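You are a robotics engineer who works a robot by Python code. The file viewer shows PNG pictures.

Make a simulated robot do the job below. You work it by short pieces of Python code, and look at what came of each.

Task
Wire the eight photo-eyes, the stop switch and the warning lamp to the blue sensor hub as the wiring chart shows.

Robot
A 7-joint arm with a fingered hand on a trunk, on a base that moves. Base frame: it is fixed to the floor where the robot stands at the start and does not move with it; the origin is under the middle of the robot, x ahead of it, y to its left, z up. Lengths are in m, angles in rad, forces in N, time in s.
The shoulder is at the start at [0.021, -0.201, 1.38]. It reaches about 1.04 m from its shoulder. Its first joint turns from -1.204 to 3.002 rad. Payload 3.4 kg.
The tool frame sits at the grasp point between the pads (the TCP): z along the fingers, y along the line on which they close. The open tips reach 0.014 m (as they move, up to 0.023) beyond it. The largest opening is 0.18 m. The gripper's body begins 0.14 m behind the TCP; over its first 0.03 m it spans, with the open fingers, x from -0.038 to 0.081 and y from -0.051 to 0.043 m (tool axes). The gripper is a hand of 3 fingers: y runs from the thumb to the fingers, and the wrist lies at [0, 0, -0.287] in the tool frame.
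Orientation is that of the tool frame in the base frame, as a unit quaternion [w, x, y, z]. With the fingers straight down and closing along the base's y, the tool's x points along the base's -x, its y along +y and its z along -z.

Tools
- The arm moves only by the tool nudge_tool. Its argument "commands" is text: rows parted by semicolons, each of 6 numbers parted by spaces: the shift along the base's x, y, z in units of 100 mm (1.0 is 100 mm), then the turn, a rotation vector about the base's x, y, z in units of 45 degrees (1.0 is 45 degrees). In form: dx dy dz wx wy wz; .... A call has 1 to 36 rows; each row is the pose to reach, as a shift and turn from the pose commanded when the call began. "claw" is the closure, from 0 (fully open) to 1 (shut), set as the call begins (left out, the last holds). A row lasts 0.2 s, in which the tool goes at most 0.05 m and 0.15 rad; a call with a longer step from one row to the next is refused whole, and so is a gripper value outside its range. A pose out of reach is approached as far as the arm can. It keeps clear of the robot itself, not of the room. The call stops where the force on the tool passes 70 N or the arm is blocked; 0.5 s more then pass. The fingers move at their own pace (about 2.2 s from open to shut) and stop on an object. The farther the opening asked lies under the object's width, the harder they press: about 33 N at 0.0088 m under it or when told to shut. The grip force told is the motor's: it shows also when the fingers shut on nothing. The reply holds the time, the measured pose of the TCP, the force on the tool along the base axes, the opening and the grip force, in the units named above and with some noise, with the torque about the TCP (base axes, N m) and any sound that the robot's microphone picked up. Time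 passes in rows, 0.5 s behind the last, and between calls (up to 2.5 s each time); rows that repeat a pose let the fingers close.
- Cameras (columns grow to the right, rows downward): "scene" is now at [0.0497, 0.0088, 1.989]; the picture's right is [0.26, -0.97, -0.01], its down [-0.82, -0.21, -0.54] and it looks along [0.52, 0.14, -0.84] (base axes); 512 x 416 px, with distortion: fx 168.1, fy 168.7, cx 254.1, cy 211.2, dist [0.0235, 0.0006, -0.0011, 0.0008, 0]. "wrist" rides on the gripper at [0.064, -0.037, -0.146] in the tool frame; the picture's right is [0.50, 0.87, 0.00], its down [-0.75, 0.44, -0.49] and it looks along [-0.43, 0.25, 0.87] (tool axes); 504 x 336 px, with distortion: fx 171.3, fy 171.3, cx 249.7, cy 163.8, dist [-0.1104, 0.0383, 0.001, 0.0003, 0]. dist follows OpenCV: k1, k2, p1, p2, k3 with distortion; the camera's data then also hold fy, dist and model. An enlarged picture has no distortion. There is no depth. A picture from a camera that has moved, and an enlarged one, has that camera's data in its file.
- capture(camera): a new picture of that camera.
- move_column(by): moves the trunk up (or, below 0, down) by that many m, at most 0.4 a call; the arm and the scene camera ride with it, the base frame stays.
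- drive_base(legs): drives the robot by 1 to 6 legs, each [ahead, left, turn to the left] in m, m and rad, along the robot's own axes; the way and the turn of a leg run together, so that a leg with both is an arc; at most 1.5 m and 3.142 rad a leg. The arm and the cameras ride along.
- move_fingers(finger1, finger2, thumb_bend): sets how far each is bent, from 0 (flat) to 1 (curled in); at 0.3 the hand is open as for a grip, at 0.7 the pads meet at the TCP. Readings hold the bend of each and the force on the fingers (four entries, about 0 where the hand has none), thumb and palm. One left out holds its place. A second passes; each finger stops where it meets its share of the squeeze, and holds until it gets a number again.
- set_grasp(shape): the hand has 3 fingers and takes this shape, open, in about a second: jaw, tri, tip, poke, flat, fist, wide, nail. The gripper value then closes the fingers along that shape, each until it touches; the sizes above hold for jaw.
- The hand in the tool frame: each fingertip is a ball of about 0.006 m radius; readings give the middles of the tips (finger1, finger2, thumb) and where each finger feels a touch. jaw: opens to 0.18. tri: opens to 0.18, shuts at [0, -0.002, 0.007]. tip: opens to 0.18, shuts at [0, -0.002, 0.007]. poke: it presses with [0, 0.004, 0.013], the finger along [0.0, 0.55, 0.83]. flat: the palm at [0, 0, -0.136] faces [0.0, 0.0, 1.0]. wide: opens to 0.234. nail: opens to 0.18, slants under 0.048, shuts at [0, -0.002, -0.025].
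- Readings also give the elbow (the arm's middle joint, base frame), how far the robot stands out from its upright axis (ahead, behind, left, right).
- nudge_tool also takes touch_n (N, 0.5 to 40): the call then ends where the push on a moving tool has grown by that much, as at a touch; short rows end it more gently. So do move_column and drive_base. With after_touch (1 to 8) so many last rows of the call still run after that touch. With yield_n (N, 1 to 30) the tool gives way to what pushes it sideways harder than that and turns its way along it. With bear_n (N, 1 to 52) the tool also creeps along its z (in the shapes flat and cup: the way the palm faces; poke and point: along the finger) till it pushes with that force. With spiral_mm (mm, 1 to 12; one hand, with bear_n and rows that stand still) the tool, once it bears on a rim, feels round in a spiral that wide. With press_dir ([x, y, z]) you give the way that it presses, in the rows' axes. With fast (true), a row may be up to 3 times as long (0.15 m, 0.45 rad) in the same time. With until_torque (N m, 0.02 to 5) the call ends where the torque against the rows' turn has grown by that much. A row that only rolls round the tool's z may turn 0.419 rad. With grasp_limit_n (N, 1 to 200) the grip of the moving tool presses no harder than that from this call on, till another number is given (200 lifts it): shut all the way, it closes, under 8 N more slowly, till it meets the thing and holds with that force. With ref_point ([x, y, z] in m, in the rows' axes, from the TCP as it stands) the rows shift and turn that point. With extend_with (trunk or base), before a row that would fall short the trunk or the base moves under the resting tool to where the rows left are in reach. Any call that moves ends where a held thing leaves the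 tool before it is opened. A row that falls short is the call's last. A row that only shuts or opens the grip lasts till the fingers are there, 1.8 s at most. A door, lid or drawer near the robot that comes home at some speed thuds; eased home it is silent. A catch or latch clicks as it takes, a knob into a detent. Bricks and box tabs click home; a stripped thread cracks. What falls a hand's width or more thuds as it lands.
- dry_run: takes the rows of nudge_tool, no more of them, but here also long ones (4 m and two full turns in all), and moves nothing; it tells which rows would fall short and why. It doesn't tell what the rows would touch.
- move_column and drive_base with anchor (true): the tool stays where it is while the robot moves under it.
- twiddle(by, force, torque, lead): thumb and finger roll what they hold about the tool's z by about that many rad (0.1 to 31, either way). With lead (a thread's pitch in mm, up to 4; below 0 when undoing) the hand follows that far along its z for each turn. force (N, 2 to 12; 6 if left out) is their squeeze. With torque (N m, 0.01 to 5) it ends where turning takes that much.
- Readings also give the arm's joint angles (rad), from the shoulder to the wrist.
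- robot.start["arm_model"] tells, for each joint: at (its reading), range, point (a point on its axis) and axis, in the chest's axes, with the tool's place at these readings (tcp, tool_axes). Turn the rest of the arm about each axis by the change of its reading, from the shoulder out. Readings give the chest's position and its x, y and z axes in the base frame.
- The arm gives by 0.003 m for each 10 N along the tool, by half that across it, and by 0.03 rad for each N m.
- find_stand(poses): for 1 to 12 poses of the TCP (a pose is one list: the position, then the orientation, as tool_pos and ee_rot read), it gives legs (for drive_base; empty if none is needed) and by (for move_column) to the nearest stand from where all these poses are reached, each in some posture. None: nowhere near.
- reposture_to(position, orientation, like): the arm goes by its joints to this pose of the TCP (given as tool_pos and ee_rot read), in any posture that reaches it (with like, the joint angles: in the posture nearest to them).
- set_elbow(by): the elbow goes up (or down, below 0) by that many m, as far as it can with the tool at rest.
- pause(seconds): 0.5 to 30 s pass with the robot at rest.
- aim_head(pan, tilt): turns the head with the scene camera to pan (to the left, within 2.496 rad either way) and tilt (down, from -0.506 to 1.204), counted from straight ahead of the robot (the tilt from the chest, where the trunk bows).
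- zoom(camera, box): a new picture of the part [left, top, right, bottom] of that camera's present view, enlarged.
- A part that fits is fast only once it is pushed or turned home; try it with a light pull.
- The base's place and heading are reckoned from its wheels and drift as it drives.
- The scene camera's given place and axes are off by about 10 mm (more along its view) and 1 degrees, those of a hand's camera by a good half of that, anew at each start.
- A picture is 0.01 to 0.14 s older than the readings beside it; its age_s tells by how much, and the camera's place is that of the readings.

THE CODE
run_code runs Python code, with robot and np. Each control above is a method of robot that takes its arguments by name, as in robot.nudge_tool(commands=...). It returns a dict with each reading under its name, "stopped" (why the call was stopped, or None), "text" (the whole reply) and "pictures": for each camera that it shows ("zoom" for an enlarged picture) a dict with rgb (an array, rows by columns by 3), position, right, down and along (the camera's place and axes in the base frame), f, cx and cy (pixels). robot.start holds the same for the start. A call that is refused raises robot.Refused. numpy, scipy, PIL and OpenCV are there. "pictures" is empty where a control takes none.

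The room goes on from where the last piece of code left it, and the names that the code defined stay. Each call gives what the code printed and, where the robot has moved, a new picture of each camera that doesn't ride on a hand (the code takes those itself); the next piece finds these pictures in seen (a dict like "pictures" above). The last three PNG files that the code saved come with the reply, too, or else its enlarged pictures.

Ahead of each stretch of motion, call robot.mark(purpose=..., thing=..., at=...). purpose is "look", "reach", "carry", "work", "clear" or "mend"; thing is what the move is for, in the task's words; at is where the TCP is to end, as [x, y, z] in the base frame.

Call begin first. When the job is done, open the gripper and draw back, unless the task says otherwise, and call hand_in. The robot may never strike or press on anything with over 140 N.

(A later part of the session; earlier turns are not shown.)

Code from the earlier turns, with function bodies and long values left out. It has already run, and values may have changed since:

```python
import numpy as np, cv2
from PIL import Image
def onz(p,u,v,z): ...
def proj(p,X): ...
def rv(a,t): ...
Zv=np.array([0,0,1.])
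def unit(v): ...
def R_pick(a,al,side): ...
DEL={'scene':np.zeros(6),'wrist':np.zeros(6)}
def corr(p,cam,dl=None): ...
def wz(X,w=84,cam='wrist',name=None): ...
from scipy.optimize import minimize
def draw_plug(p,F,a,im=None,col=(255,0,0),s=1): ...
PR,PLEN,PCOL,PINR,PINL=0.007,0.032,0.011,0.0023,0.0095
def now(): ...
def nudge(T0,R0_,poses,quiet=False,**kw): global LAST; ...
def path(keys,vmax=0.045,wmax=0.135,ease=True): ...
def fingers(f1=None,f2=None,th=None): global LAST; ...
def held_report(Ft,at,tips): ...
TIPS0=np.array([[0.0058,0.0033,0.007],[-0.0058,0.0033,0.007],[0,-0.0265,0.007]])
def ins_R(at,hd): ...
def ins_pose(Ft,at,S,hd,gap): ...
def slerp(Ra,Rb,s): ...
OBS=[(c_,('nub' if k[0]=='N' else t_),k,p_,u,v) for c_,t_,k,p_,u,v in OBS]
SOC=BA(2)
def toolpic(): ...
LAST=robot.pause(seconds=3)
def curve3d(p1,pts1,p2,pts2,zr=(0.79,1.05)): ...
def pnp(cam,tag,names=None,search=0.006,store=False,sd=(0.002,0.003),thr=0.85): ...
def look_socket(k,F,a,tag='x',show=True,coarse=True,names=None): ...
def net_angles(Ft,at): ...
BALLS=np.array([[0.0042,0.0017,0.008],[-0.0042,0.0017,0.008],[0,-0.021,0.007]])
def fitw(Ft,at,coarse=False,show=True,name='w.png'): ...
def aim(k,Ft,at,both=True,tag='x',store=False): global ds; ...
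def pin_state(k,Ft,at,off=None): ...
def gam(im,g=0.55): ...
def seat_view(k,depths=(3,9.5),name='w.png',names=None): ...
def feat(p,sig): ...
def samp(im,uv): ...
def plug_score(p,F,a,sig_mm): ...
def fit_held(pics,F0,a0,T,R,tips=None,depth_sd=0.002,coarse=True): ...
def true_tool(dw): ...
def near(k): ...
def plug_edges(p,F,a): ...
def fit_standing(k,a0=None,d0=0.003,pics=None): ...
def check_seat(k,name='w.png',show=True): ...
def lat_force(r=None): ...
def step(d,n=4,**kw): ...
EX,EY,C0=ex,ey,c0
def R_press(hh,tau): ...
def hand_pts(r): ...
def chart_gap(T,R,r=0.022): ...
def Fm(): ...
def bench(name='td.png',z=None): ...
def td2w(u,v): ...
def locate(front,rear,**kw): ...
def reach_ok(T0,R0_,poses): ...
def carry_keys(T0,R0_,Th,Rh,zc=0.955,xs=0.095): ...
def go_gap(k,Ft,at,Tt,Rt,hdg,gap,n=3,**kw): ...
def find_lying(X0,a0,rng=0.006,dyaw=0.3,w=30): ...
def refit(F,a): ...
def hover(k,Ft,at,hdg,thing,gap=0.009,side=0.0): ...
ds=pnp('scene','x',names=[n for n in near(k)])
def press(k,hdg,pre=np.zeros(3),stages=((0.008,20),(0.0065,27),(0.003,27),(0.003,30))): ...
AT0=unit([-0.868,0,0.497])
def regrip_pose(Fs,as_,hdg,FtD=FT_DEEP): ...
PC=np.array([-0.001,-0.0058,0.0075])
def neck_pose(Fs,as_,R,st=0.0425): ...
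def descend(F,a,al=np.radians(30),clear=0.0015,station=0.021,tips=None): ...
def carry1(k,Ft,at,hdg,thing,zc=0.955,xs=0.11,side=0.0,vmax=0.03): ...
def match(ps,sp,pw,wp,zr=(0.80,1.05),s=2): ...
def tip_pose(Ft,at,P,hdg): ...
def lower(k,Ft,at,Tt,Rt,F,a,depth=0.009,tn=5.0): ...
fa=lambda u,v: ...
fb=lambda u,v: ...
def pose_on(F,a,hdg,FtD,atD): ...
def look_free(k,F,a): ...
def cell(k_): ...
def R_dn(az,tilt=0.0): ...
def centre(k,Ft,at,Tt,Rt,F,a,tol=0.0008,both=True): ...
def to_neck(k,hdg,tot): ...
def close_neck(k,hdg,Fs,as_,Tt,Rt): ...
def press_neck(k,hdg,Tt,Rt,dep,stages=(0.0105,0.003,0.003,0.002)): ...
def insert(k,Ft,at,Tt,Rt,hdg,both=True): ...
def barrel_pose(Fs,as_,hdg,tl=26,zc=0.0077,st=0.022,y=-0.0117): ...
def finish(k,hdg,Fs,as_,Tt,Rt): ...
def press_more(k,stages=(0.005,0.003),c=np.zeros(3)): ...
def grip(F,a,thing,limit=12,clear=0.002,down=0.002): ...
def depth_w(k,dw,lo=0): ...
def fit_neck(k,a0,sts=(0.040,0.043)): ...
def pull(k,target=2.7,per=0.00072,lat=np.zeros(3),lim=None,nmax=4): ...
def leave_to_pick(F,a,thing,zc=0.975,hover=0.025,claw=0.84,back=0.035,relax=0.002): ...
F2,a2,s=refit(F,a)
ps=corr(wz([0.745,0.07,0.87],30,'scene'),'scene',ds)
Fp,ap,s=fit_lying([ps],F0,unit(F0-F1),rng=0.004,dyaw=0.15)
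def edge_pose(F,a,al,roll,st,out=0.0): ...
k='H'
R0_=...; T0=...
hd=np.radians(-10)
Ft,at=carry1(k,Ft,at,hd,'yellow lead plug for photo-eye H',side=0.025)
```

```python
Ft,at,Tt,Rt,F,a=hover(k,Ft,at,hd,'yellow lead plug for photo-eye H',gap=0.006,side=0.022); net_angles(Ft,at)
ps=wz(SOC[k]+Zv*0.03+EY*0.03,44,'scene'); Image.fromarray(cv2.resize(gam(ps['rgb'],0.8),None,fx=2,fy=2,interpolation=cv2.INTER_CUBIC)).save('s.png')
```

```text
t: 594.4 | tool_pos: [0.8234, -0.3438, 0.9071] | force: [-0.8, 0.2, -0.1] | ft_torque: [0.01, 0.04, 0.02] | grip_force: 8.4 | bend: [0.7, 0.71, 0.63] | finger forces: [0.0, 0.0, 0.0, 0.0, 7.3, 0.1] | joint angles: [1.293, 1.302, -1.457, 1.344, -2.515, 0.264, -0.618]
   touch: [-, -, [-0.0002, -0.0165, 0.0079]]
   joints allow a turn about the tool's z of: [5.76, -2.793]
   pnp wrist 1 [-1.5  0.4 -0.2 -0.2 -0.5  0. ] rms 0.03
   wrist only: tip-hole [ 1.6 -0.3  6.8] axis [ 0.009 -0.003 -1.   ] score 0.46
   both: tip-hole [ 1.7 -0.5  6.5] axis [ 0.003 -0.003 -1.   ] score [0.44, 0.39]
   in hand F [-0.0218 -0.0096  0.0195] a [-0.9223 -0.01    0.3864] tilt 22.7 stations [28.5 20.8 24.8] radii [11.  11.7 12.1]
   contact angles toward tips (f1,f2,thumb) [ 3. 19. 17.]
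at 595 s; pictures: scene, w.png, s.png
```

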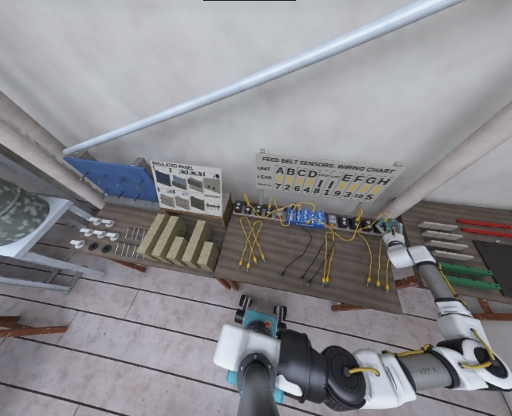

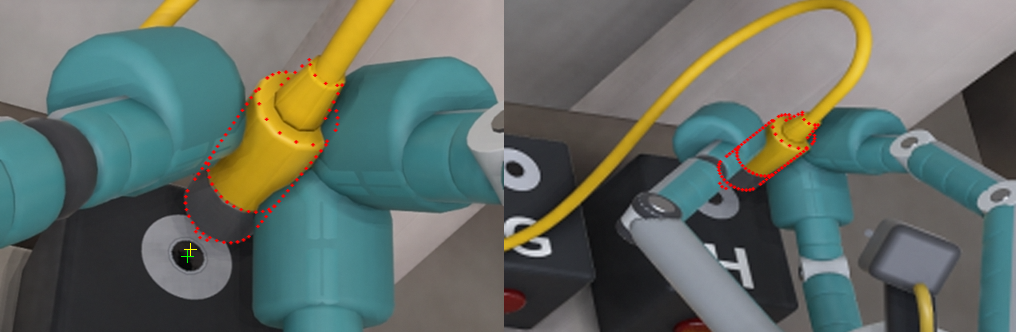

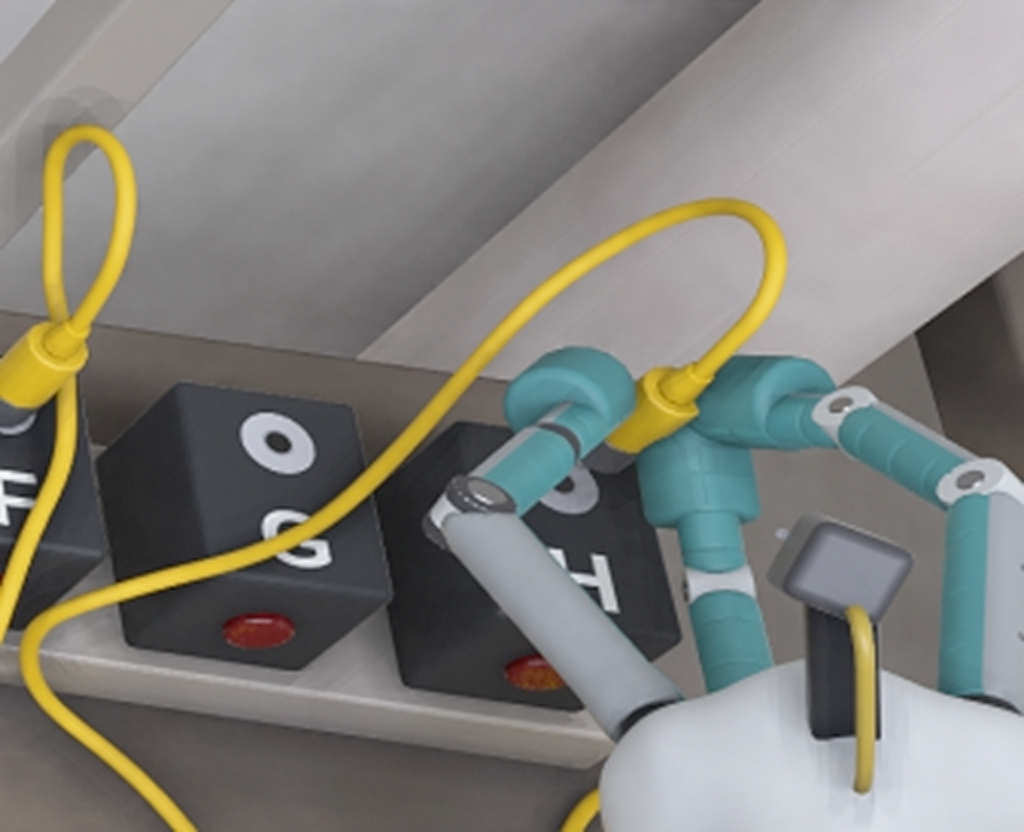

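```python
Fs,as_,dep,Tt,Rt=insert(k,Ft,at,Tt,Rt,hd)
```

```text
pnp wrist 0 [0. 0. 0. 0. 0. 0.] rms -1
   wrist only: tip-hole [-1.4 -1.9  1.3] axis [ 0.006  0.001 -1.   ] score 0.46
   both: tip-hole [ 2.4 -3.4 -5.4] axis [-0.049  0.032 -0.998] score [0.47, 0.36]
   in hand F [-0.0266 -0.0087  0.0268] a [-0.9426 -0.0345  0.3321] tilt 19.4 stations [35.6 27.7 31.2] radii [11.9 14.  16.6]
   pnp wrist 0 [0. 0. 0. 0. 0. 0.] rms -1
   wrist only: tip-hole [ 0.5 -0.4 -5.4] axis [-0.092  0.047 -0.995] score 0.41
   both: tip-hole [ 5.8 -1.8 -9.4] axis [ 0.006  0.04  -0.999] score [0.39, 0.41]
   in hand F [-0.0283 -0.0087  0.031 ] a [-0.9231 -0.0536  0.3808] tilt 22.4 stations [39.4 31.6 34.6] radii [12.1 14.9 18.2]
   pnp wrist 1 [-1.5  0.1 -0.6 -0.  -0.6 -0.1] rms 0.02
   wrist only: tip-hole [-1.8  2.9 -9.4] axis [-0.071  0.046 -0.996] score 0.43
   both: tip-hole [-5.7  5.1 -1.7] axis [-0.002  0.022 -1.   ] score [0.45, 0.38]
   in hand F [-0.0231 -0.0099  0.022 ] a [-0.9255 -0.0321  0.3775] tilt 22.2 stations [30.9 23.2 26.7] radii [10.9 12.3 13.1]
   pnp wrist 1 [-0.4 -0.3 -0.2  0.1 -0.2  0. ] rms 0.01
   wrist only: tip-hole [-0.3 -1.  -1.3] axis [-0.019  0.014 -1.   ] score 0.46
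   both: tip-hole [ 0.7 -0.9 -1.2] axis [ 0.007  0.015 -1.   ] score [0.43, 0.39]
   in hand F [-0.0231 -0.0097  0.0225] a [-0.9217 -0.0292  0.3869] tilt 22.8 stations [31.1 23.4 27. ] radii [10.9 12.3 13.2]
   contact angles toward tips (f1,f2,thumb) [15. 29. 26.]
Traceback (most recent call last):
  File "code227", line 1, in <module>
    Fs,as_,dep,Tt,Rt=insert(k,Ft,at,Tt,Rt,hd)
                     ~~~~~~^^^^^^^^^^^^^^^^^^
  File "code199", line 6, in insert
    if np.linalg.norm(e[:2])>0.001: raise RuntimeError('not centred')
                                    ^^^^^^^^^^^^^^^^^^^^^^^^^^^^^^^^^
RuntimeError: not centred
at 599 s; pictures: scene, w.png
```

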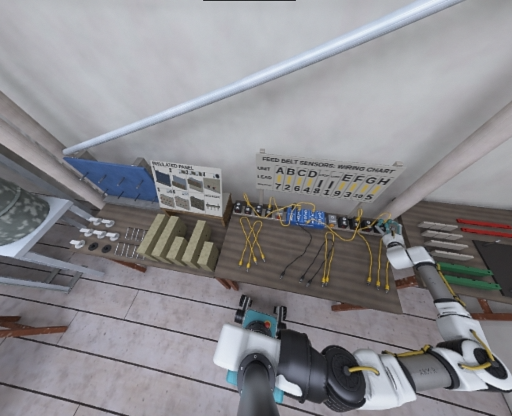

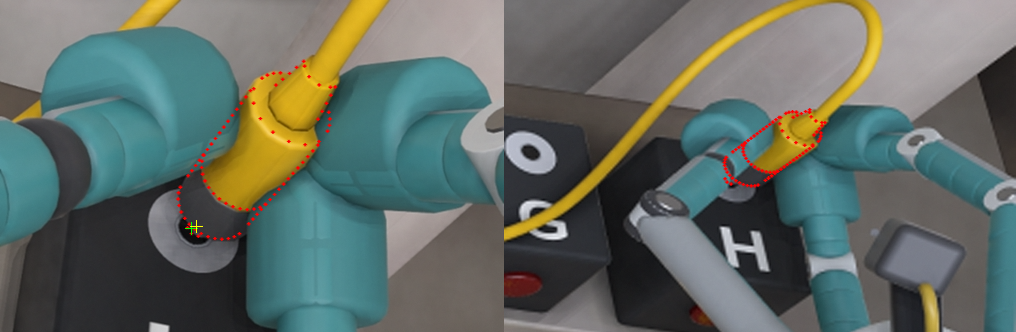

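```python
DW=None
def aim(k,Ft,at,both=None):
    global DW
    T,R=now(); n0=len(OBS); dw=pnp('wrist','x',names=near(k))
    nring=0 if np.allclose(dw,DEL['wrist']) else 1
    if nring==0 and DW is not None: dw=DW; print('   (no ring; last correction kept)')
    DW=dw
    raw=wz(T+R@np.array([-0.008,-0.009,0.013])); p=corr(raw,'wrist',dw); Tt,Rt=true_tool(dw)
    F,a,s=fit_held([p],Tt+Rt@Ft,Rt@at,Tt,Rt,coarse=False,depth_sd=0.0007)
    print('   wrist only: tip-hole',((F+a*PINL-SOC[k])*1000).round(1),'axis',a.round(3),'score',round(s,2))
    sp=corr(wz(F-a*0.012,24,'scene'),'scene',ds); ang=np.degrees(np.arccos(unit(F-sp['position'])@unit(F-p['position'])))
    if both is None: both=ang>17 and k.isdigit()
    if both:
        F2,a2,s=fit_held([p,sp],F,a,Tt,Rt,coarse=False)
        print('   both: tip-hole',((F2+a2*PINL-SOC[k])*1000).round(1),'axis',a2.round(3),'ang',round(ang))
        if np.linalg.norm(F2-F)<0.002: F,a=(F+F2)/2,unit(a+a2)
    Ft,at=Rt.T@(F-Tt),Rt.T@a; held_report(Ft,at,BALLS)
    im=draw_plug(p,F,a)
    for X,c_ in ((SOC[k],(0,255,0)),(np.r_[(F+a*PINL)[:2],SOC[k][2]],(255,255,0))):
        u,v=proj(p,X)[0]; cv2.drawMarker(im,(int(round(u)),int(round(v))),c_,cv2.MARKER_CROSS,12,1)
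    Image.fromarray(np.hstack([im[:332],draw_plug(sp,F,a)[42:374]])).save('w.png')
    return Ft,at,Tt,Rt,F,a
def centre(k,Ft,at,Tt,Rt,F,a,tol=0.001,both=None):
    for i in range(2):
        e=(SOC[k]-(F+a*PINL))*[1,1,0]
        if np.linalg.norm(e)<tol or np.linalg.norm(e)>0.003: break
        nudge(Tt,Rt,[(Tt+e*0.8,Rt)],quiet=True); Ft,at,Tt,Rt,F,a=aim(k,Ft,at,both=both)
    return Ft,at,Tt,Rt,F,a
def insert(k,Ft,at,Tt,Rt,hdg,both=None):
    go_gap(k,Ft,at,Tt,Rt,hdg,0.0017,n=2,quiet=True)
    Ft,at,Tt,Rt,F,a=aim(k,Ft,at,both=both)
    Ft,at,Tt,Rt,F,a=centre(k,Ft,at,Tt,Rt,F,a,tol=0.0011,both=both); net_angles(Ft,at)
    e=(SOC[k]-(F+a*PINL))
    if np.linalg.norm(e[:2])>0.0011: raise RuntimeError('not centred')
    lower(k,Ft,at,Tt,Rt,F,a,depth=0.0075,tn=4.0)
    return check_seat(k)
Ft,at=np.array([-0.0214,-0.0100,0.0186]),unit([-0.924,-0.0118,0.3823])
Ft,at,Tt,Rt,F,a=aim(k,Ft,at); net_angles(Ft,at); print(LAST['finger forces'],Fm())
```

```text
pnp wrist 1 [-0.4 -0.3 -0.2  0.1 -0.2  0. ] rms 0.01
   wrist only: tip-hole [-1.7 -0.3  1.7] axis [ 0.013  0.002 -1.   ] score 0.45
   in hand F [-0.0214 -0.01    0.019 ] a [-0.9186 -0.0166  0.3947] tilt 23.2 stations [28.1 20.4 24.2] radii [11.3 11.9 11.7]
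   contact angles toward tips (f1,f2,thumb) [ 0. 16. 15.]
[0.0, 0.1, 0.1, 0.0, 7.2, 0.1] [0.9 0.6 0.1]
at 599 s; pictures: w.png
```

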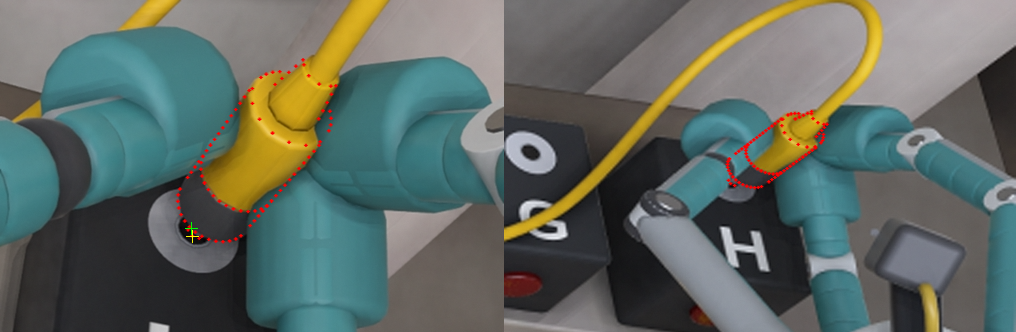

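```python
lower(k,Ft,at,Tt,Rt,F+np.array([0.0005,0,0]),a,depth=0.0075,tn=4.0)
dw=pnp('wrist','x',names=near(k)); Fs,as_,dep,sc_,q=depth_w(k,dw); print(dep,sc_,as_)
Ft,at,Tt,Rt,F,a=aim(k,Ft,at); net_angles(Ft,at)
```

```text
stopped: stopped in row 4: the force on the tool changed by as much as was asked; the commanded pose now lies on the row's line, as far along as the tool got | t: 600.7 | tool_pos: [0.821, -0.3433, 0.8978] | force: [0.9, 1.6, 0.0] | ft_torque: [0.02, 0.01, 0.0] | grip_force: 11.7 | bend: [0.7, 0.71, 0.63] | finger forces: [0.1, 0.0, 0.0, 0.1, 11.0, 0.0] | joint angles: [1.241, 1.299, -1.412, 1.349, -2.566, 0.265, -0.578]
   touch: [-, -, [0.0007, -0.0176, 0.0076]]
   joints allow a turn about the tool's z of: [5.934, -2.793]
   stopped in row 4: the force on the tool changed by as much as was asked; the commanded pose now lies on the row's line, as far along as the tool got
   pnp wrist 1 [-0.  -1.3 -0.1  0.4 -0.   0.2] rms 0.02
3.686455018737486 0.4299330806087953 [ 0.0217  0.0076 -0.9997]
   pnp wrist 1 [-0.  -1.3 -0.1  0.4 -0.   0.2] rms 0.02
   wrist only: tip-hole [-0.9  0.1 -2.6] axis [ 0.019 -0.001 -1.   ] score 0.43
   in hand F [-0.0211 -0.0096  0.0196] a [-0.9159 -0.015   0.4012] tilt 23.7 stations [28.  20.3 24.2] radii [10.9 11.7 12.2]
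   contact angles toward tips (f1,f2,thumb) [ 3. 19. 17.]
at 601 s; pictures: scene, w.png
```

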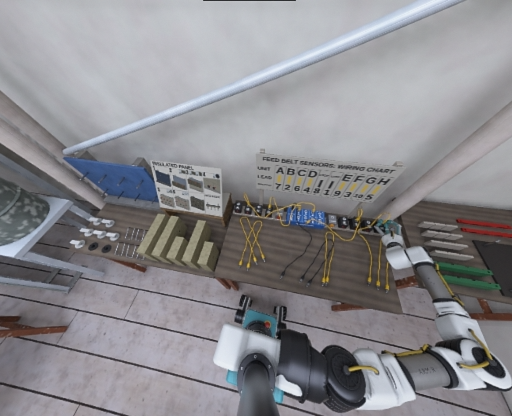

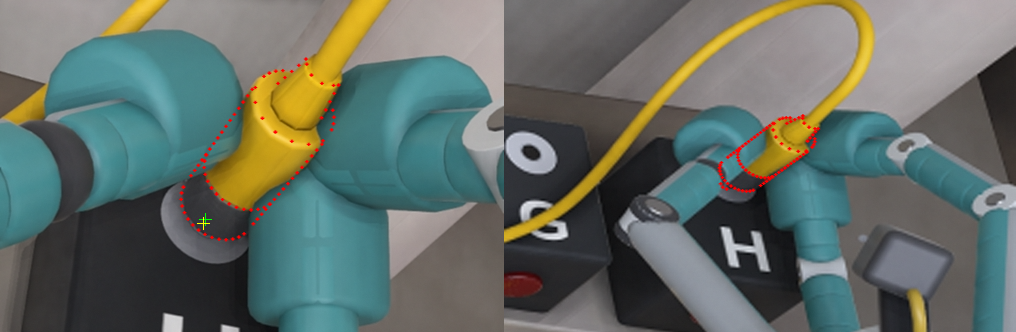

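```python
def prepress(k,hdg,dz=0.007,lim=18,pre=np.zeros(3)):
    hv=np.array([np.cos(hdg),np.sin(hdg),0]); lv=np.array([-hv[1],hv[0],0])
    T0,R0_=now(); robot.mark(purpose='work',thing='press plug into socket '+k,at=(T0-Zv*0.002).tolist())
    d=-Zv*dz+(-hv*0.10+lv*0.08)*dz
    nudge(T0,R0_,[(T0+d*s+pre*min(1,2*s),R0_) for s in (0.33,0.67,1)],claw=1.0,grasp_limit_n=lim); return d
def to_neck(k,hdg,tot):
    hv=np.array([np.cos(hdg),np.sin(hdg),0])
    T0,R0_=now(); d=-tot*[1,1,0]*0.7+Zv*(max(Fm()[2],0)*0.00075+0.0005)
    robot.mark(purpose='reach',thing='shoulder of the plug in socket '+k,at=(T0+Zv*0.02).tolist())
    nudge(T0,R0_,[(T0+d,R0_)],quiet=True)
    fingers(0.70,0.70,0.61)
    Fs,as_,dep,Tt,Rt=check_seat(k)
    if dep<3.0 or -as_[2]<np.cos(np.radians(10)): raise RuntimeError('plug not standing well')
    Rn=ins_R(unit([-0.875,0,0.484]),hdg)
    d=neck_pose(Fs,as_,Rn)+hv*0.0004-Tt; dv=d*[0,0,1]+hv*(d@hv); dl=d-dv
    nudge(Tt,Rt,[(Tt+dv*0.5,slerp(Rt,Rn,0.4)),(Tt+dv+dl*0.2,slerp(Rt,Rn,0.8)),(Tt+dv+dl,Rn)],quiet=True)
    Fs,as_,dep,Tt,Rt=check_seat(k)
    off=Rt.T@(neck_pose(Fs,as_,Rt)-Tt); print('   neck offset (tool mm)',(off*1000).round(1))
    return Fs,as_,dep,Tt,Rt
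tot=prepress(k,hd,pre=np.array([0.0005,0.0005,0]))
Fs,as_,dep,Tt,Rt=to_neck(k,hd,tot)
```

```text
t: 601.8 | tool_pos: [0.8222, -0.3424, 0.8959] | force: [0.4, 0.3, 7.5] | ft_torque: [0.07, -0.05, -0.02] | grip_force: 18.4 | bend: [0.7, 0.71, 0.63] | finger forces: [0.0, 0.0, 0.1, 0.0, 16.3, 0.1] | joint angles: [1.215, 1.293, -1.388, 1.349, -2.597, 0.264, -0.552]
   touch: [-, -, [0.0015, -0.0159, 0.0069]]
   joints allow a turn about the tool's z of: [5.934, -2.793]
t: 603.6 | tool_pos: [0.8228, -0.3429, 0.8978] | force: [0.4, -0.1, 0.3] | mean force: [-0.12, -0.06, -0.24] | ft_torque: [0.02, 0.02, 0.02] | grip_force: 0.0 | bend: [0.7, 0.7, 0.6] | finger forces: [0.0, 0.0, 0.1, 0.0, 0.0, 0.0] | joint angles: [1.234, 1.295, -1.403, 1.349, -2.571, 0.267, -0.576]
   tips [[0.0064, 0.0023, 0.0067], [-0.0062, 0.0028, 0.0073], [0.0003, -0.0271, 0.0068]] gap 0.016
   pnp wrist 0 [0. 0. 0. 0. 0. 0.] rms -1
   standing in H depth mm 4.9 axis [ 0.008 -0.046 -0.999] lean 2.7 score [0.6, 0.56]
   in hand F [-0.022  -0.0096  0.02  ] a [-0.9171  0.0306  0.3976] tilt 23.4 stations [31.  19.1 26.2] radii [12.9 14.  17.1]
   contact angles toward tips (f1,f2,thumb) [ 3. 18. 19.]
   pnp wrist 0 [0. 0. 0. 0. 0. 0.] rms -1
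   standing in H depth mm 5.1 axis [-0.048 -0.096 -0.994] lean 6.2 score [0.46, 0.53]
   in hand F [-0.0365 -0.0041  0.0283] a [-0.8846  0.108   0.4537] tilt 27.0 stations [47.  35.1 43.5] radii [11.6 13.7 18.6]
   contact angles toward tips (f1,f2,thumb) [-3. 19. 13.]
   neck offset (tool mm) [ 2.1 -2.9  1.5]
at 607 s; pictures: scene, w.png
```

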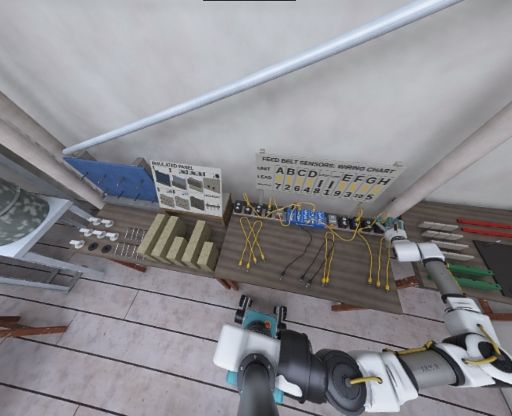

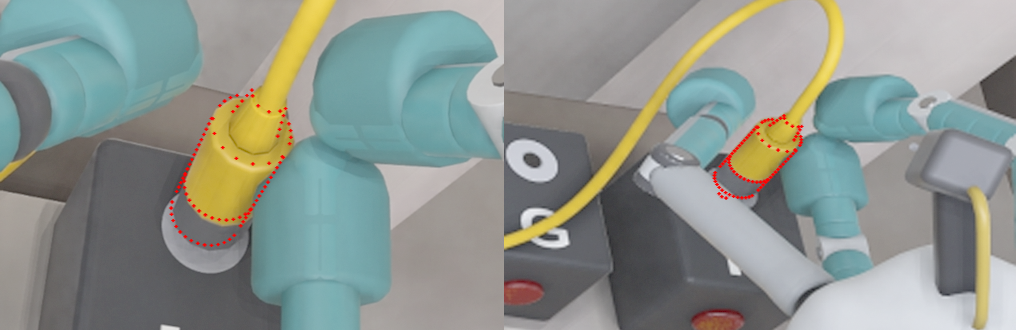

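```python
def neck_rel(Fs,as_,Tt,Rt):
    T,R=now(); Ft_,at_=Rt.T@(Fs-Tt),Rt.T@as_
    p=corr(wz(T+R@(Ft_-at_*0.02),70),'wrist'); F,a,s=fit_held([p],T+R@Ft_,R@at_,T,R,coarse=False,depth_sd=0.0015)
    Ft_,at_=R.T@(F-T),R.T@a; off=Ft_-at_*0.0425-PC
    print('   free fit',Ft_,at_,round(s,2),'neck offset tool',(off*1000).round(1),'world',(R@off*1000).round(1)); Image.fromarray(draw_plug(p,F,a,gam(p['rgb'],0.7))).save('w.png')
    return R@off,a
off,a_=neck_rel(Fs,as_,Tt,Rt)
```

```text
free fit [-0.0369 -0.0033  0.0275] [-0.8936  0.1288  0.4299] 0.59 neck offset tool [ 2.1 -2.9  1.7] world [2.9 2.5 1. ]
at 607 s; pictures: w.png
```

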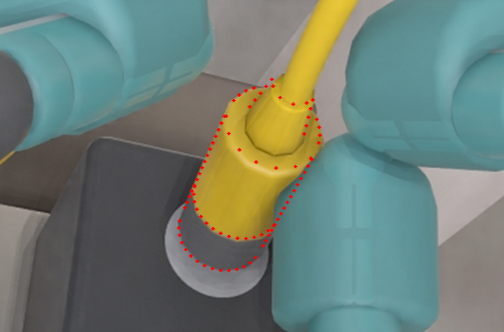

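```python
def seat(k,hdg,Fs,as_,Tt,Rt):
    d0=PINL-(SOC[k]-Fs)@as_
    Fs,as_,dep,Tt,Rt=close_neck(k,hdg,Fs,as_,Tt,Rt)
    if LAST['finger forces'][4]<1.5: raise RuntimeError('neck not held')
    snap=press_neck(k,hdg,Tt,Rt,dep,stages=(0.0135+max(0,0.0053-d0),0.003))
    dw=pnp('wrist','x',names=near(k)); Fs,as_,dep,sc_,q=depth_w(k,dw,lo=4); print('   snap',snap,'depth',round(dep,1),round(sc_,2),as_)
    Image.fromarray(draw_plug(q,Fs,as_,gam(q['rgb']))).save('s.png')
    return snap
snap=seat(k,hd,Fs,as_,Tt,Rt)
```

```text
t: 609.1 | tool_pos: [0.83, -0.3384, 0.9168] | force: [0.0, -0.7, 0.7] | mean force: [-0.18, -0.52, 1.18] | ft_torque: [-0.05, -0.04, -0.01] | grip_force: 10.6 | bend: [0.71, 0.71, 0.66] | finger forces: [0.0, 0.0, 0.0, 0.0, 5.1, 0.1] | joint angles: [1.555, 1.278, -1.747, 1.274, -2.053, 0.293, -0.976]
   touch: [-, -, [-0.0009, -0.0101, 0.006]]
   joints allow a turn about the tool's z of: [4.363, -2.967]
   tips [[0.0035, -0.0012, 0.0064], [-0.0027, 0.0027, 0.0073], [0.0, -0.0137, 0.0059]]
   pnp wrist 0 [0. 0. 0. 0. 0. 0.] rms -1
   standing in H depth mm 3.5 axis [-0.     0.014 -1.   ] lean 0.8 score [0.42, 0.21]
   in hand F [-0.039  -0.0047  0.0261] a [-0.8774 -0.0094  0.4796] tilt 28.7 stations [46.8 40.9 43.8] radii [4.3 7.1 9.5]
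   contact angles toward tips (f1,f2,thumb) [-39.  -7.  -5.]
   upright shift [-2.1 -0.5 -0. ]
t: 611.6 | tool_pos: [0.8279, -0.3365, 0.9089] | force: [0.4, 0.0, 9.3] | ft_torque: [0.02, -0.03, 0.01] | grip_force: 7.7 | bend: [0.72, 0.72, 0.66] | finger forces: [0.1, 0.0, 0.0, 0.0, 7.1, 0.0] | joint angles: [1.524, 1.274, -1.733, 1.269, -2.087, 0.271, -0.937]
   touch: [-, -, [-0.002, -0.0088, 0.0057]]
   joints allow a turn about the tool's z of: [5.585, -2.967]
t: 612.9 | tool_pos: [0.8281, -0.3367, 0.9075] | force: [0.8, 1.2, 9.4] | ft_torque: [0.05, -0.02, 0.0] | grip_force: 10.5 | bend: [0.72, 0.73, 0.66] | finger forces: [0.0, 0.0, 0.0, 0.1, 10.0, 0.1] | joint angles: [1.522, 1.272, -1.733, 1.267, -2.087, 0.267, -0.937]
   touch: [-, -, [-0.0011, -0.0089, 0.0055]]
   joints allow a turn about the tool's z of: [5.585, -3.142]
   pnp wrist 0 [0. 0. 0. 0. 0. 0.] rms -1
   snap False depth 8.8 0.48 [ 0.1326  0.0964 -0.9865]
at 614 s; pictures: scene, w.png, s.png
```

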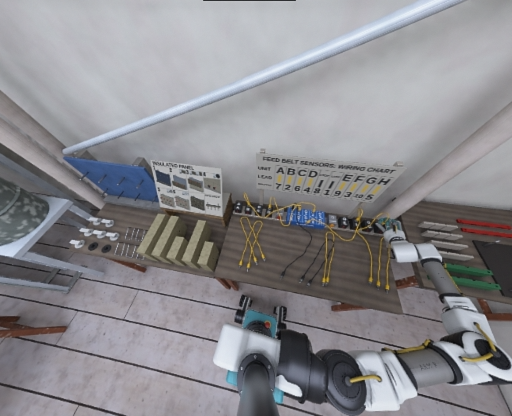

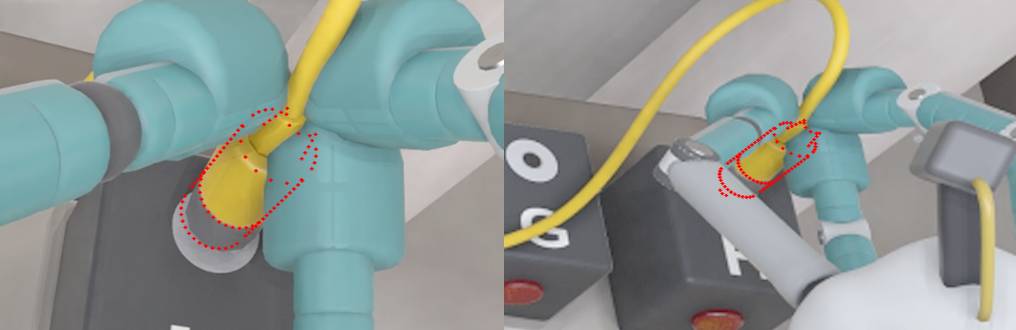

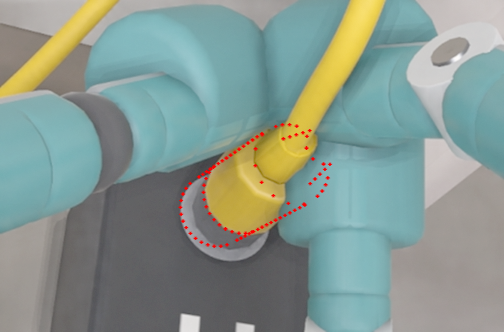

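```python
hv=np.array([np.cos(hd),np.sin(hd),0])
T0,R0_=now(); d=Zv*0.011-hv*0.001
robot.mark(purpose='mend',thing='plug standing in photo-eye H',at=(T0+d*0.6).tolist())
nudge(T0,R0_,[(T0+d*0.6,R0_),(T0+d,R0_)],quiet=True)
fingers(0.70,0.70,0.625)
Fs,as_,dep,Tt,Rt=check_seat(k,name='s.png'); off,a_=neck_rel(Fs,as_,Tt,Rt)
```

```text
t: 616.8 | tool_pos: [0.8254, -0.3378, 0.9097] | force: [0.1, -2.2, 0.4] | mean force: [0.85, -0.95, 0.37] | ft_torque: [-0.02, 0.0, -0.05] | grip_force: 0.8 | bend: [0.7, 0.7, 0.62] | finger forces: [0.0, 2.2, 0.0, 0.0, 0.1, 0.0] | joint angles: [1.534, 1.285, -1.731, 1.285, -2.082, 0.291, -0.951]
   touch: [-, [-0.0048, -0.0026, 0.0079], -]
   tips [[0.0059, 0.0027, 0.0067], [-0.0058, 0.0006, 0.0061], [0.0001, -0.0242, 0.007]] gap 0.0127
   pnp wrist 0 [0. 0. 0. 0. 0. 0.] rms -1
   standing in H depth mm 2.6 axis [ 0.119 -0.178 -0.977] lean 12.4 score [0.41, 0.48]
   in hand F [-0.0303 -0.0061  0.0259] a [-0.7836  0.1596  0.6004] tilt 36.9 stations [38.5 30.1 38.1] radii [16.6 11.6 12.7]
   contact angles toward tips (f1,f2,thumb) [-27.  -8. -20.]
   free fit [-0.031  -0.0058  0.0239] [-0.8321  0.1673  0.5287] 0.53 neck offset tool [ 5.4 -7.1 -6. ] world [-1.4  7.4  7.7]
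at 617 s; pictures: scene, s.png, w.png
```

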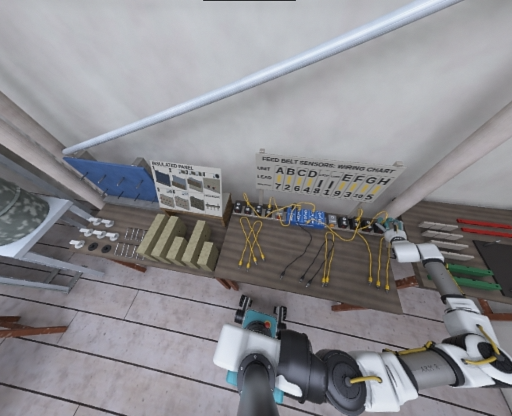

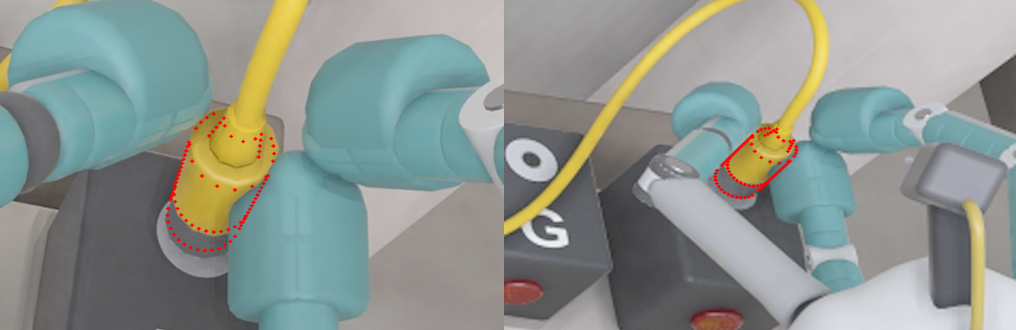

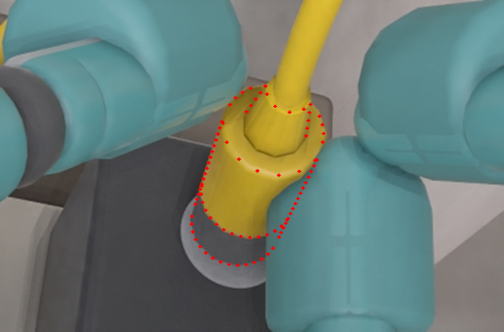

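```python
lv=np.array([-hv[1],hv[0],0]); T0,R0_=now(); d=-lv*0.004+Zv*0.006
nudge(T0,R0_,[(T0+d*[1,1,0.3],R0_),(T0+d,R0_)])
Fs,as_,dep,Tt,Rt=check_seat(k,name='s.png'); off,a_=neck_rel(Fs,as_,Tt,Rt)
```

```text
t: 617.9 | tool_pos: [0.8245, -0.3412, 0.9168] | force: [0.4, 0.1, 0.6] | ft_torque: [0.0, 0.01, 0.02] | grip_force: 0.0 | bend: [0.7, 0.7, 0.62] | finger forces: [0.1, 0.0, 0.0, 0.0, 0.0, 0.0] | joint angles: [1.548, 1.292, -1.74, 1.279, -2.035, 0.29, -0.998]
   joints allow a turn about the tool's z of: [4.189, -2.793]
   pnp wrist 0 [0. 0. 0. 0. 0. 0.] rms -1
   standing in H depth mm 5.5 axis [-0.004 -0.085 -0.996] lean 4.9 score [0.55, 0.35]
   in hand F [-0.038  -0.0086  0.031 ] a [-0.8668  0.0911  0.4902] tilt 29.4 stations [48.1 38.4 46.2] radii [16.1 14.9 11.7]
   contact angles toward tips (f1,f2,thumb) [-3. 14. 18.]
   free fit [-0.0373 -0.0081  0.0291] [-0.8627  0.1089  0.4939] 0.66 neck offset tool [ 0.4 -6.9  0.6] world [1.9 6.7 0.1]
at 618 s; pictures: scene, s.png, w.png
```

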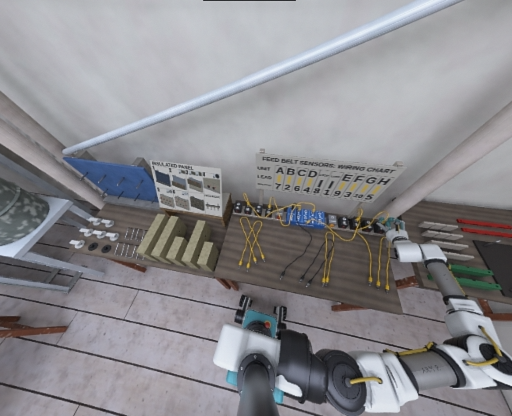

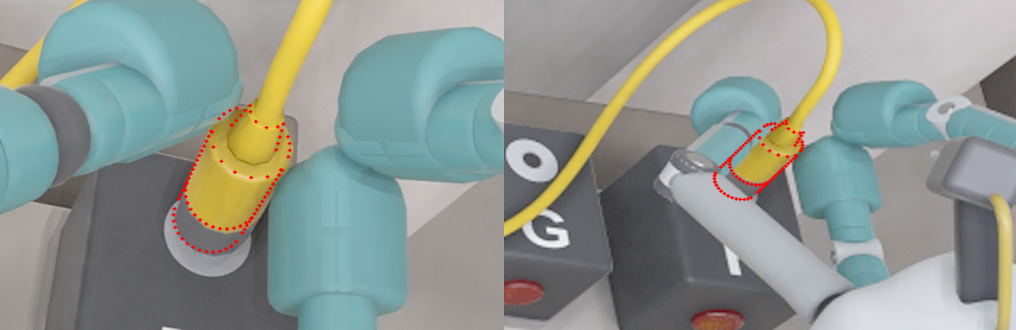

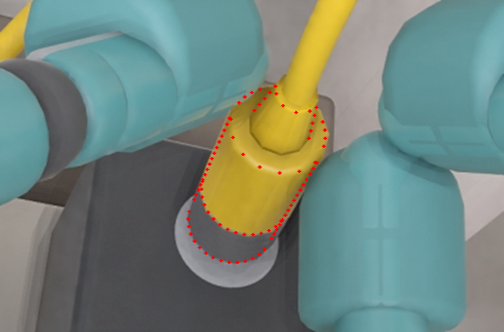

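```python
T0,R0_=now(); d=lv*0.0018
nudge(T0,R0_,[(T0+d,R0_)]*4,claw=1.0,grasp_limit_n=10); print(LAST['fingertips'])
Fs,as_,dep,Tt,Rt=check_seat(k,name='s.png'); off,a_=neck_rel(Fs,as_,Tt,Rt); print(a_)
```

```text
t: 619.0 | tool_pos: [0.8242, -0.3409, 0.9172] | force: [0.1, -0.2, 1.2] | mean force: [-0.13, -0.19, 0.44] | ft_torque: [-0.03, -0.03, -0.02] | grip_force: 4.5 | bend: [0.7, 0.71, 0.65] | finger forces: [0.1, 0.0, 0.0, 0.0, 2.7, 0.0] | joint angles: [1.545, 1.292, -1.735, 1.285, -2.051, 0.293, -0.984]
   touch: [-, -, [-0.0004, -0.0111, 0.0077]]
   joints allow a turn about the tool's z of: [4.189, -2.793]
[[0.005, -0.0003, 0.008], [-0.0024, 0.0007, 0.0074], [-0.0005, -0.0161, 0.0074]]
   pnp wrist 0 [0. 0. 0. 0. 0. 0.] rms -1
   standing in H depth mm 4.7 axis [ 0.074  0.043 -0.996] lean 4.9 score [0.36, 0.21]
   in hand F [-0.037  -0.0072  0.0312] a [-0.8415 -0.0516  0.5378] tilt 32.5 stations [48.2 42.3 43.1] radii [ 5.4  5.9 11.1]
   contact angles toward tips (f1,f2,thumb) [-22.  15.   3.]
   free fit [-0.0375 -0.0058  0.0301] [-0.8671  0.0434  0.4963] 0.45 neck offset tool [ 0.4 -1.8  1.5] world [ 1.8  1.6 -0.4]
[ 0.0092 -0.0416 -0.9991]
at 628 s; pictures: scene, s.png, w.png
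```

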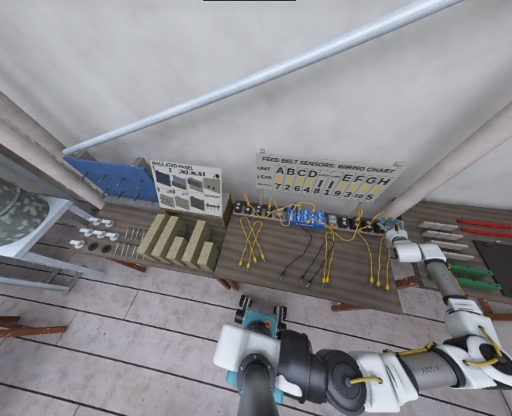

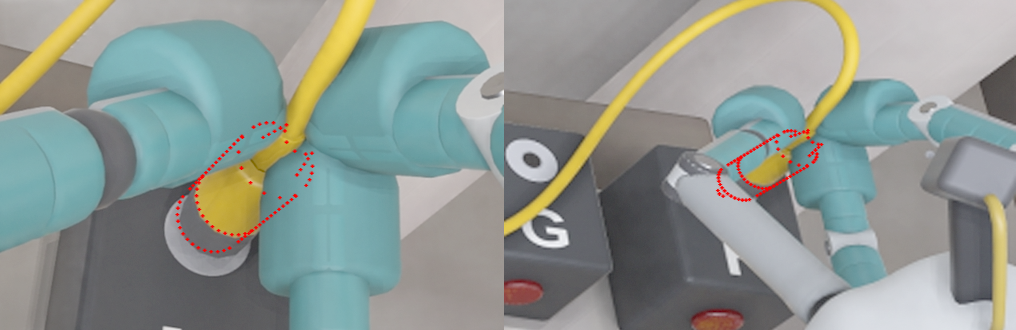

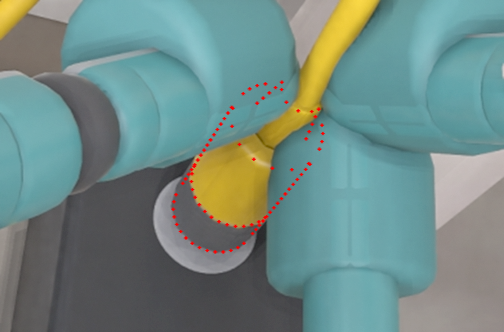

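```python
T0,R0_=now(); c=np.array([0.0,-0.0008,0]); d=-Zv*0.011-hv*0.0005
robot.mark(purpose='work',thing='press plug home in socket H',at=(T0-Zv*0.006).tolist())
nudge(T0,R0_,[(T0+c*min(1,2.5*s)+d*s,R0_) for s in np.arange(1,6)/5]); print(LAST['fingertips'])
snap='snap' in str(LAST.get('heard'))
if not snap and Fm()[2]>7 and max(LAST['bend'][:2])<0.725: snap=press_more(k,stages=(0.003,))
print(snap); Image.fromarray(gam(wz(SOC[k]+Zv*0.025,70)['rgb'],0.7)).save('w.png')
```

```text
t: 632.8 | tool_pos: [0.8248, -0.3399, 0.9112] | force: [0.0, 0.1, 11.6] | ft_torque: [0.04, -0.11, -0.02] | grip_force: 10.4 | bend: [0.7, 0.71, 0.65] | finger forces: [0.1, 0.0, 0.0, 0.0, 7.0, 0.0] | joint angles: [1.524, 1.283, -1.728, 1.271, -2.065, 0.269, -0.965]
   touch: [-, -, [0.0004, -0.0114, 0.0074]]
   joints allow a turn about the tool's z of: [4.363, -2.967]
[[0.0062, -0.0012, 0.0085], [-0.0006, 0.0009, 0.0064], [-0.0003, -0.0136, 0.0062]]
t: 634.3 | tool_pos: [0.8247, -0.3383, 0.9115] | force: [0.0, 0.9, 10.8] | ft_torque: [0.1, -0.09, 0.01] | grip_force: 9.7 | bend: [0.7, 0.72, 0.65] | finger forces: [0.1, 0.0, 0.1, 0.0, 8.5, 0.0] | joint angles: [1.518, 1.281, -1.726, 1.271, -2.072, 0.265, -0.958]
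   touch: [-, -, [-0.0001, -0.0119, 0.0068]]
   joints allow a turn about the tool's z of: [4.363, -2.967]
False
at 636 s; pictures: scene, w.png
```

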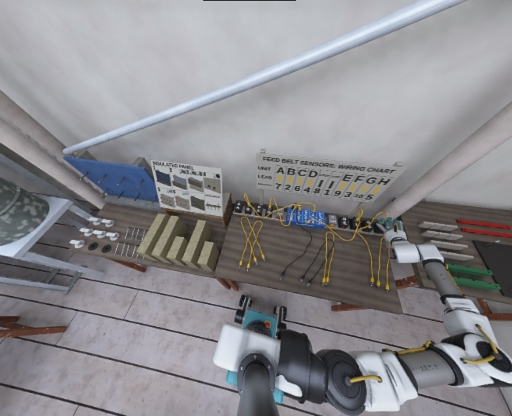

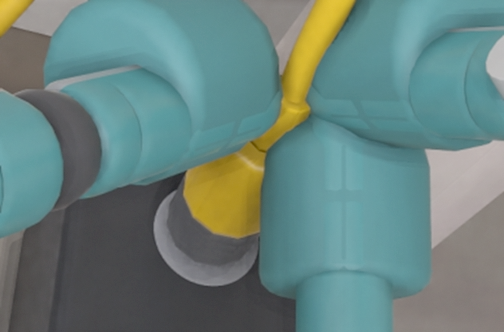

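```python
def arc_corr(k,rad=None,dw0=None):
    dw0=DEL['wrist'] if dw0 is None else dw0
    raw=wz(SOC[k]+Zv*0.012,60); p=corr(raw,'wrist',dw0); g=cv2.GaussianBlur(p['rgb'].astype(np.float32).min(2),(0,0),1.2)
    d=unit((p['position']-SOC[k])*[1,1,0]); a0=np.arctan2(d[1],d[0]); th=a0+np.radians(np.linspace(-85,85,50)); U=np.stack([np.cos(th),np.sin(th),0*th],1)
    def sc(x):
        r=(rad or x[2]*1e-3); c=SOC[k]+[x[0]*1e-3,x[1]*1e-3,0]
        i=samp(g,proj(p,c+U*(r-0.00035))); o=samp(g,proj(p,c+U*(r+0.00035))); return -np.mean(np.clip((i-o)/(i+o+5),-0.05,0.25))
    c=[np.array([i,j,8.2 if rad is None else rad*1e3]) for i in np.arange(-3,3.1,0.5) for j in np.arange(-3,3.1,0.5)]; c.sort(key=sc)
    r=min((minimize(sc,x,method='Nelder-Mead',options=dict(initial_simplex=np.vstack([x,x+np.eye(3)*0.3]),xatol=0.02,fatol=1e-4)) for x in c[:4]),key=lambda r:r.fun)
    e=np.array([r.x[0],r.x[1],0])*1e-3; v=unit(SOC[k]-p['position']); e=e-(e@v)*v
    Rm=np.stack([p['right'],p['down'],p['along']],1); dw=dw0.copy(); dw[:3]-=Rm.T@e
    print('   arc',r.x.round(2),round(-r.fun,3)); return dw,r.x,p
dw,x,p=arc_corr(k)
Fs,as_,dep,sc_,q=depth_w(k,dw,lo=4); print(dep,sc_,as_); im=draw_plug(q,Fs,as_,gam(q['rgb']))
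for t in np.linspace(0,6.28,40):
    u,v=proj(q,SOC[k]+x[2]*1e-3*np.array([np.cos(t),np.sin(t),0]))[0]; cv2.circle(im,(int(round(u)),int(round(v))),1,(0,255,0),-1)
Image.fromarray(cv2.resize(im,None,fx=2,fy=2)).save('w.png')
Tt,Rt=true_tool(dw); print((Tt+Rt@PC-SOC[k])*1000)
```

```text
arc [-0.63 -1.29  8.93] 0.25
5.88761626314024 0.4254596522482343 [-0.0074 -0.0831 -0.9965]
[-2.0761  2.4861 43.5006]
at 636 s; pictures: w.png
```

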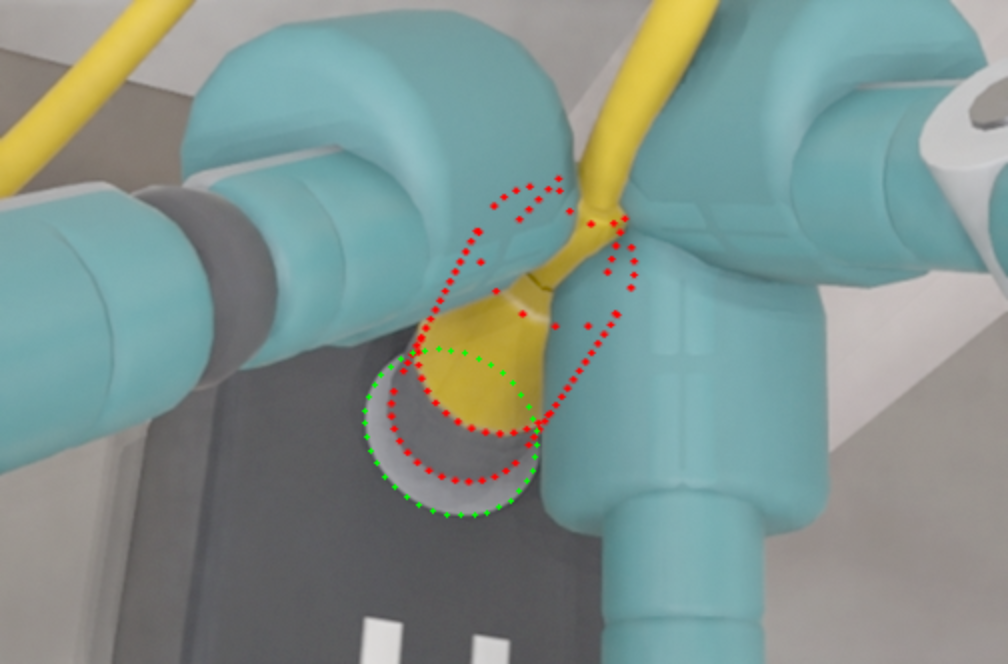

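```python
T0,R0_=now(); c=np.array([0.0004,-0.0032,0]); d=-Zv*0.003
nudge(T0,R0_,[(T0+c*0.6,R0_),(T0+c+d*0.3,R0_),(T0+c+d,R0_)]); print(LAST['fingertips'])
snap='snap' in str(LAST.get('heard'))
dw,x,p=arc_corr(k,rad=0.009); Fs,as_,dep,sc_,q=depth_w(k,dw,lo=4); print(snap,dep,sc_,as_); Image.fromarray(draw_plug(q,Fs,as_,gam(q['rgb']))).save('w.png')
```

```text
t: 636.8 | tool_pos: [0.8258, -0.3406, 0.9069] | force: [-0.1, 0.6, 10.3] | ft_torque: [0.09, -0.1, 0.02] | grip_force: 10.2 | bend: [0.7, 0.72, 0.65] | finger forces: [0.1, 0.0, 0.0, 0.0, 9.4, 0.0] | joint angles: [1.517, 1.278, -1.738, 1.251, -2.037, 0.248, -0.988]
   touch: [-, -, [0.0004, -0.0111, 0.0071]]
   joints allow a turn about the tool's z of: [4.363, -3.142]
   heard: snap
[[0.0078, -0.0017, 0.0072], [0.001, 0.0007, 0.0066], [-0.0003, -0.0136, 0.0062]]
   arc [-2.  -1.5  9. ] 0.25
True 9.822089177178992 0.4330779139443522 [-0.0126 -0.0308 -0.9994]
at 638 s; pictures: scene, w.png
```

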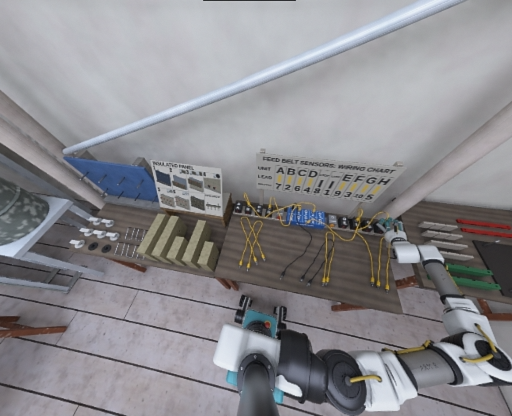

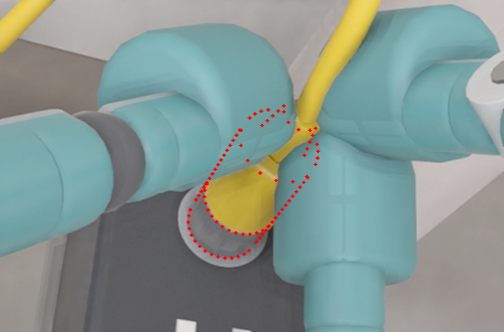

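```python
def ring_dw(k):
    dw=pnp('wrist','x',names=near(k))
    if np.allclose(dw,DEL['wrist']): dw=arc_corr(k,rad=0.009)[0]
    return dw
def pull_release(k,hdg,per=0.00082):
    hv=np.array([np.cos(hdg),np.sin(hdg),0]); lv=np.array([-hv[1],hv[0],0])
    T0,R0_=now(); f=Fm(); dz=(f[2]+2.5)*per; lat=lv*0.001
    robot.mark(purpose='work',thing='light pull on plug in socket '+k,at=(T0+Zv*0.004).tolist())
    nudge(T0,R0_,[(T0+(Zv*dz+lat)*s,R0_) for s in (0.55,1,1)],quiet=True); f=Fm(); print('   pull',f,LAST['force'],LAST['tool_pos'],LAST['finger forces'][4],LAST.get('heard'))
    if min(f[2],LAST['force'][2])>-1.8 and LAST['finger forces'][4]>1:
        dz=np.clip((f[2]+3.0)*0.0006,0.001,0.003)
        nudge(T0,R0_,[(T0+Zv*dz,R0_)]*3,quiet=True); f=Fm(); print('   pull',f,LAST['force'],LAST['tool_pos'],LAST['finger forces'][4],LAST.get('heard'))
    robot.mark(purpose='clear',thing='plug in socket '+k,at=LAST['tool_pos'])
    fingers(0.70,0.70,0.61)
    dw=ring_dw(k); Fs,as_,dep,sc_,q=depth_w(k,dw,lo=4); print('   depth',round(dep,1),round(sc_,2),as_)
    Image.fromarray(draw_plug(q,Fs,as_,gam(q['rgb']))).save('w.png'); return f[2],dep
pull_release(k,hd)
out=bench('td.png')
```

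```text
pull [-1.3  1.8  0.1] [-1.3, 1.8, 0.1] [0.8246, -0.3434, 0.9092] 6.4 None
   pull [-0.92  1.   -0.05] [-1.1, 1.3, -0.2] [0.8252, -0.3426, 0.9104] 4.7 None
t: 641.2 | tool_pos: [0.8263, -0.3429, 0.9114] | force: [-0.3, 0.4, -0.1] | mean force: [-0.18, 0.25, -0.04] | ft_torque: [-0.02, -0.02, 0.03] | grip_force: 0.1 | bend: [0.7, 0.7, 0.61] | finger forces: [0.0, 0.1, 0.0, 0.1, 0.0, 0.1] | joint angles: [1.532, 1.286, -1.733, 1.269, -2.032, 0.278, -1.002]
   tips [[0.0056, 0.0034, 0.0076], [-0.0058, 0.0035, 0.0083], [0.0004, -0.0264, 0.0065]] gap 0.0149
   pnp wrist 0 [0. 0. 0. 0. 0. 0.] rms -1
   arc [-1.5 -1.5  9. ] 0.25
   depth 9.6 0.61 [-0.034   0.0296 -0.999 ]
at 641 s; pictures: scene, w.png, td.png
```

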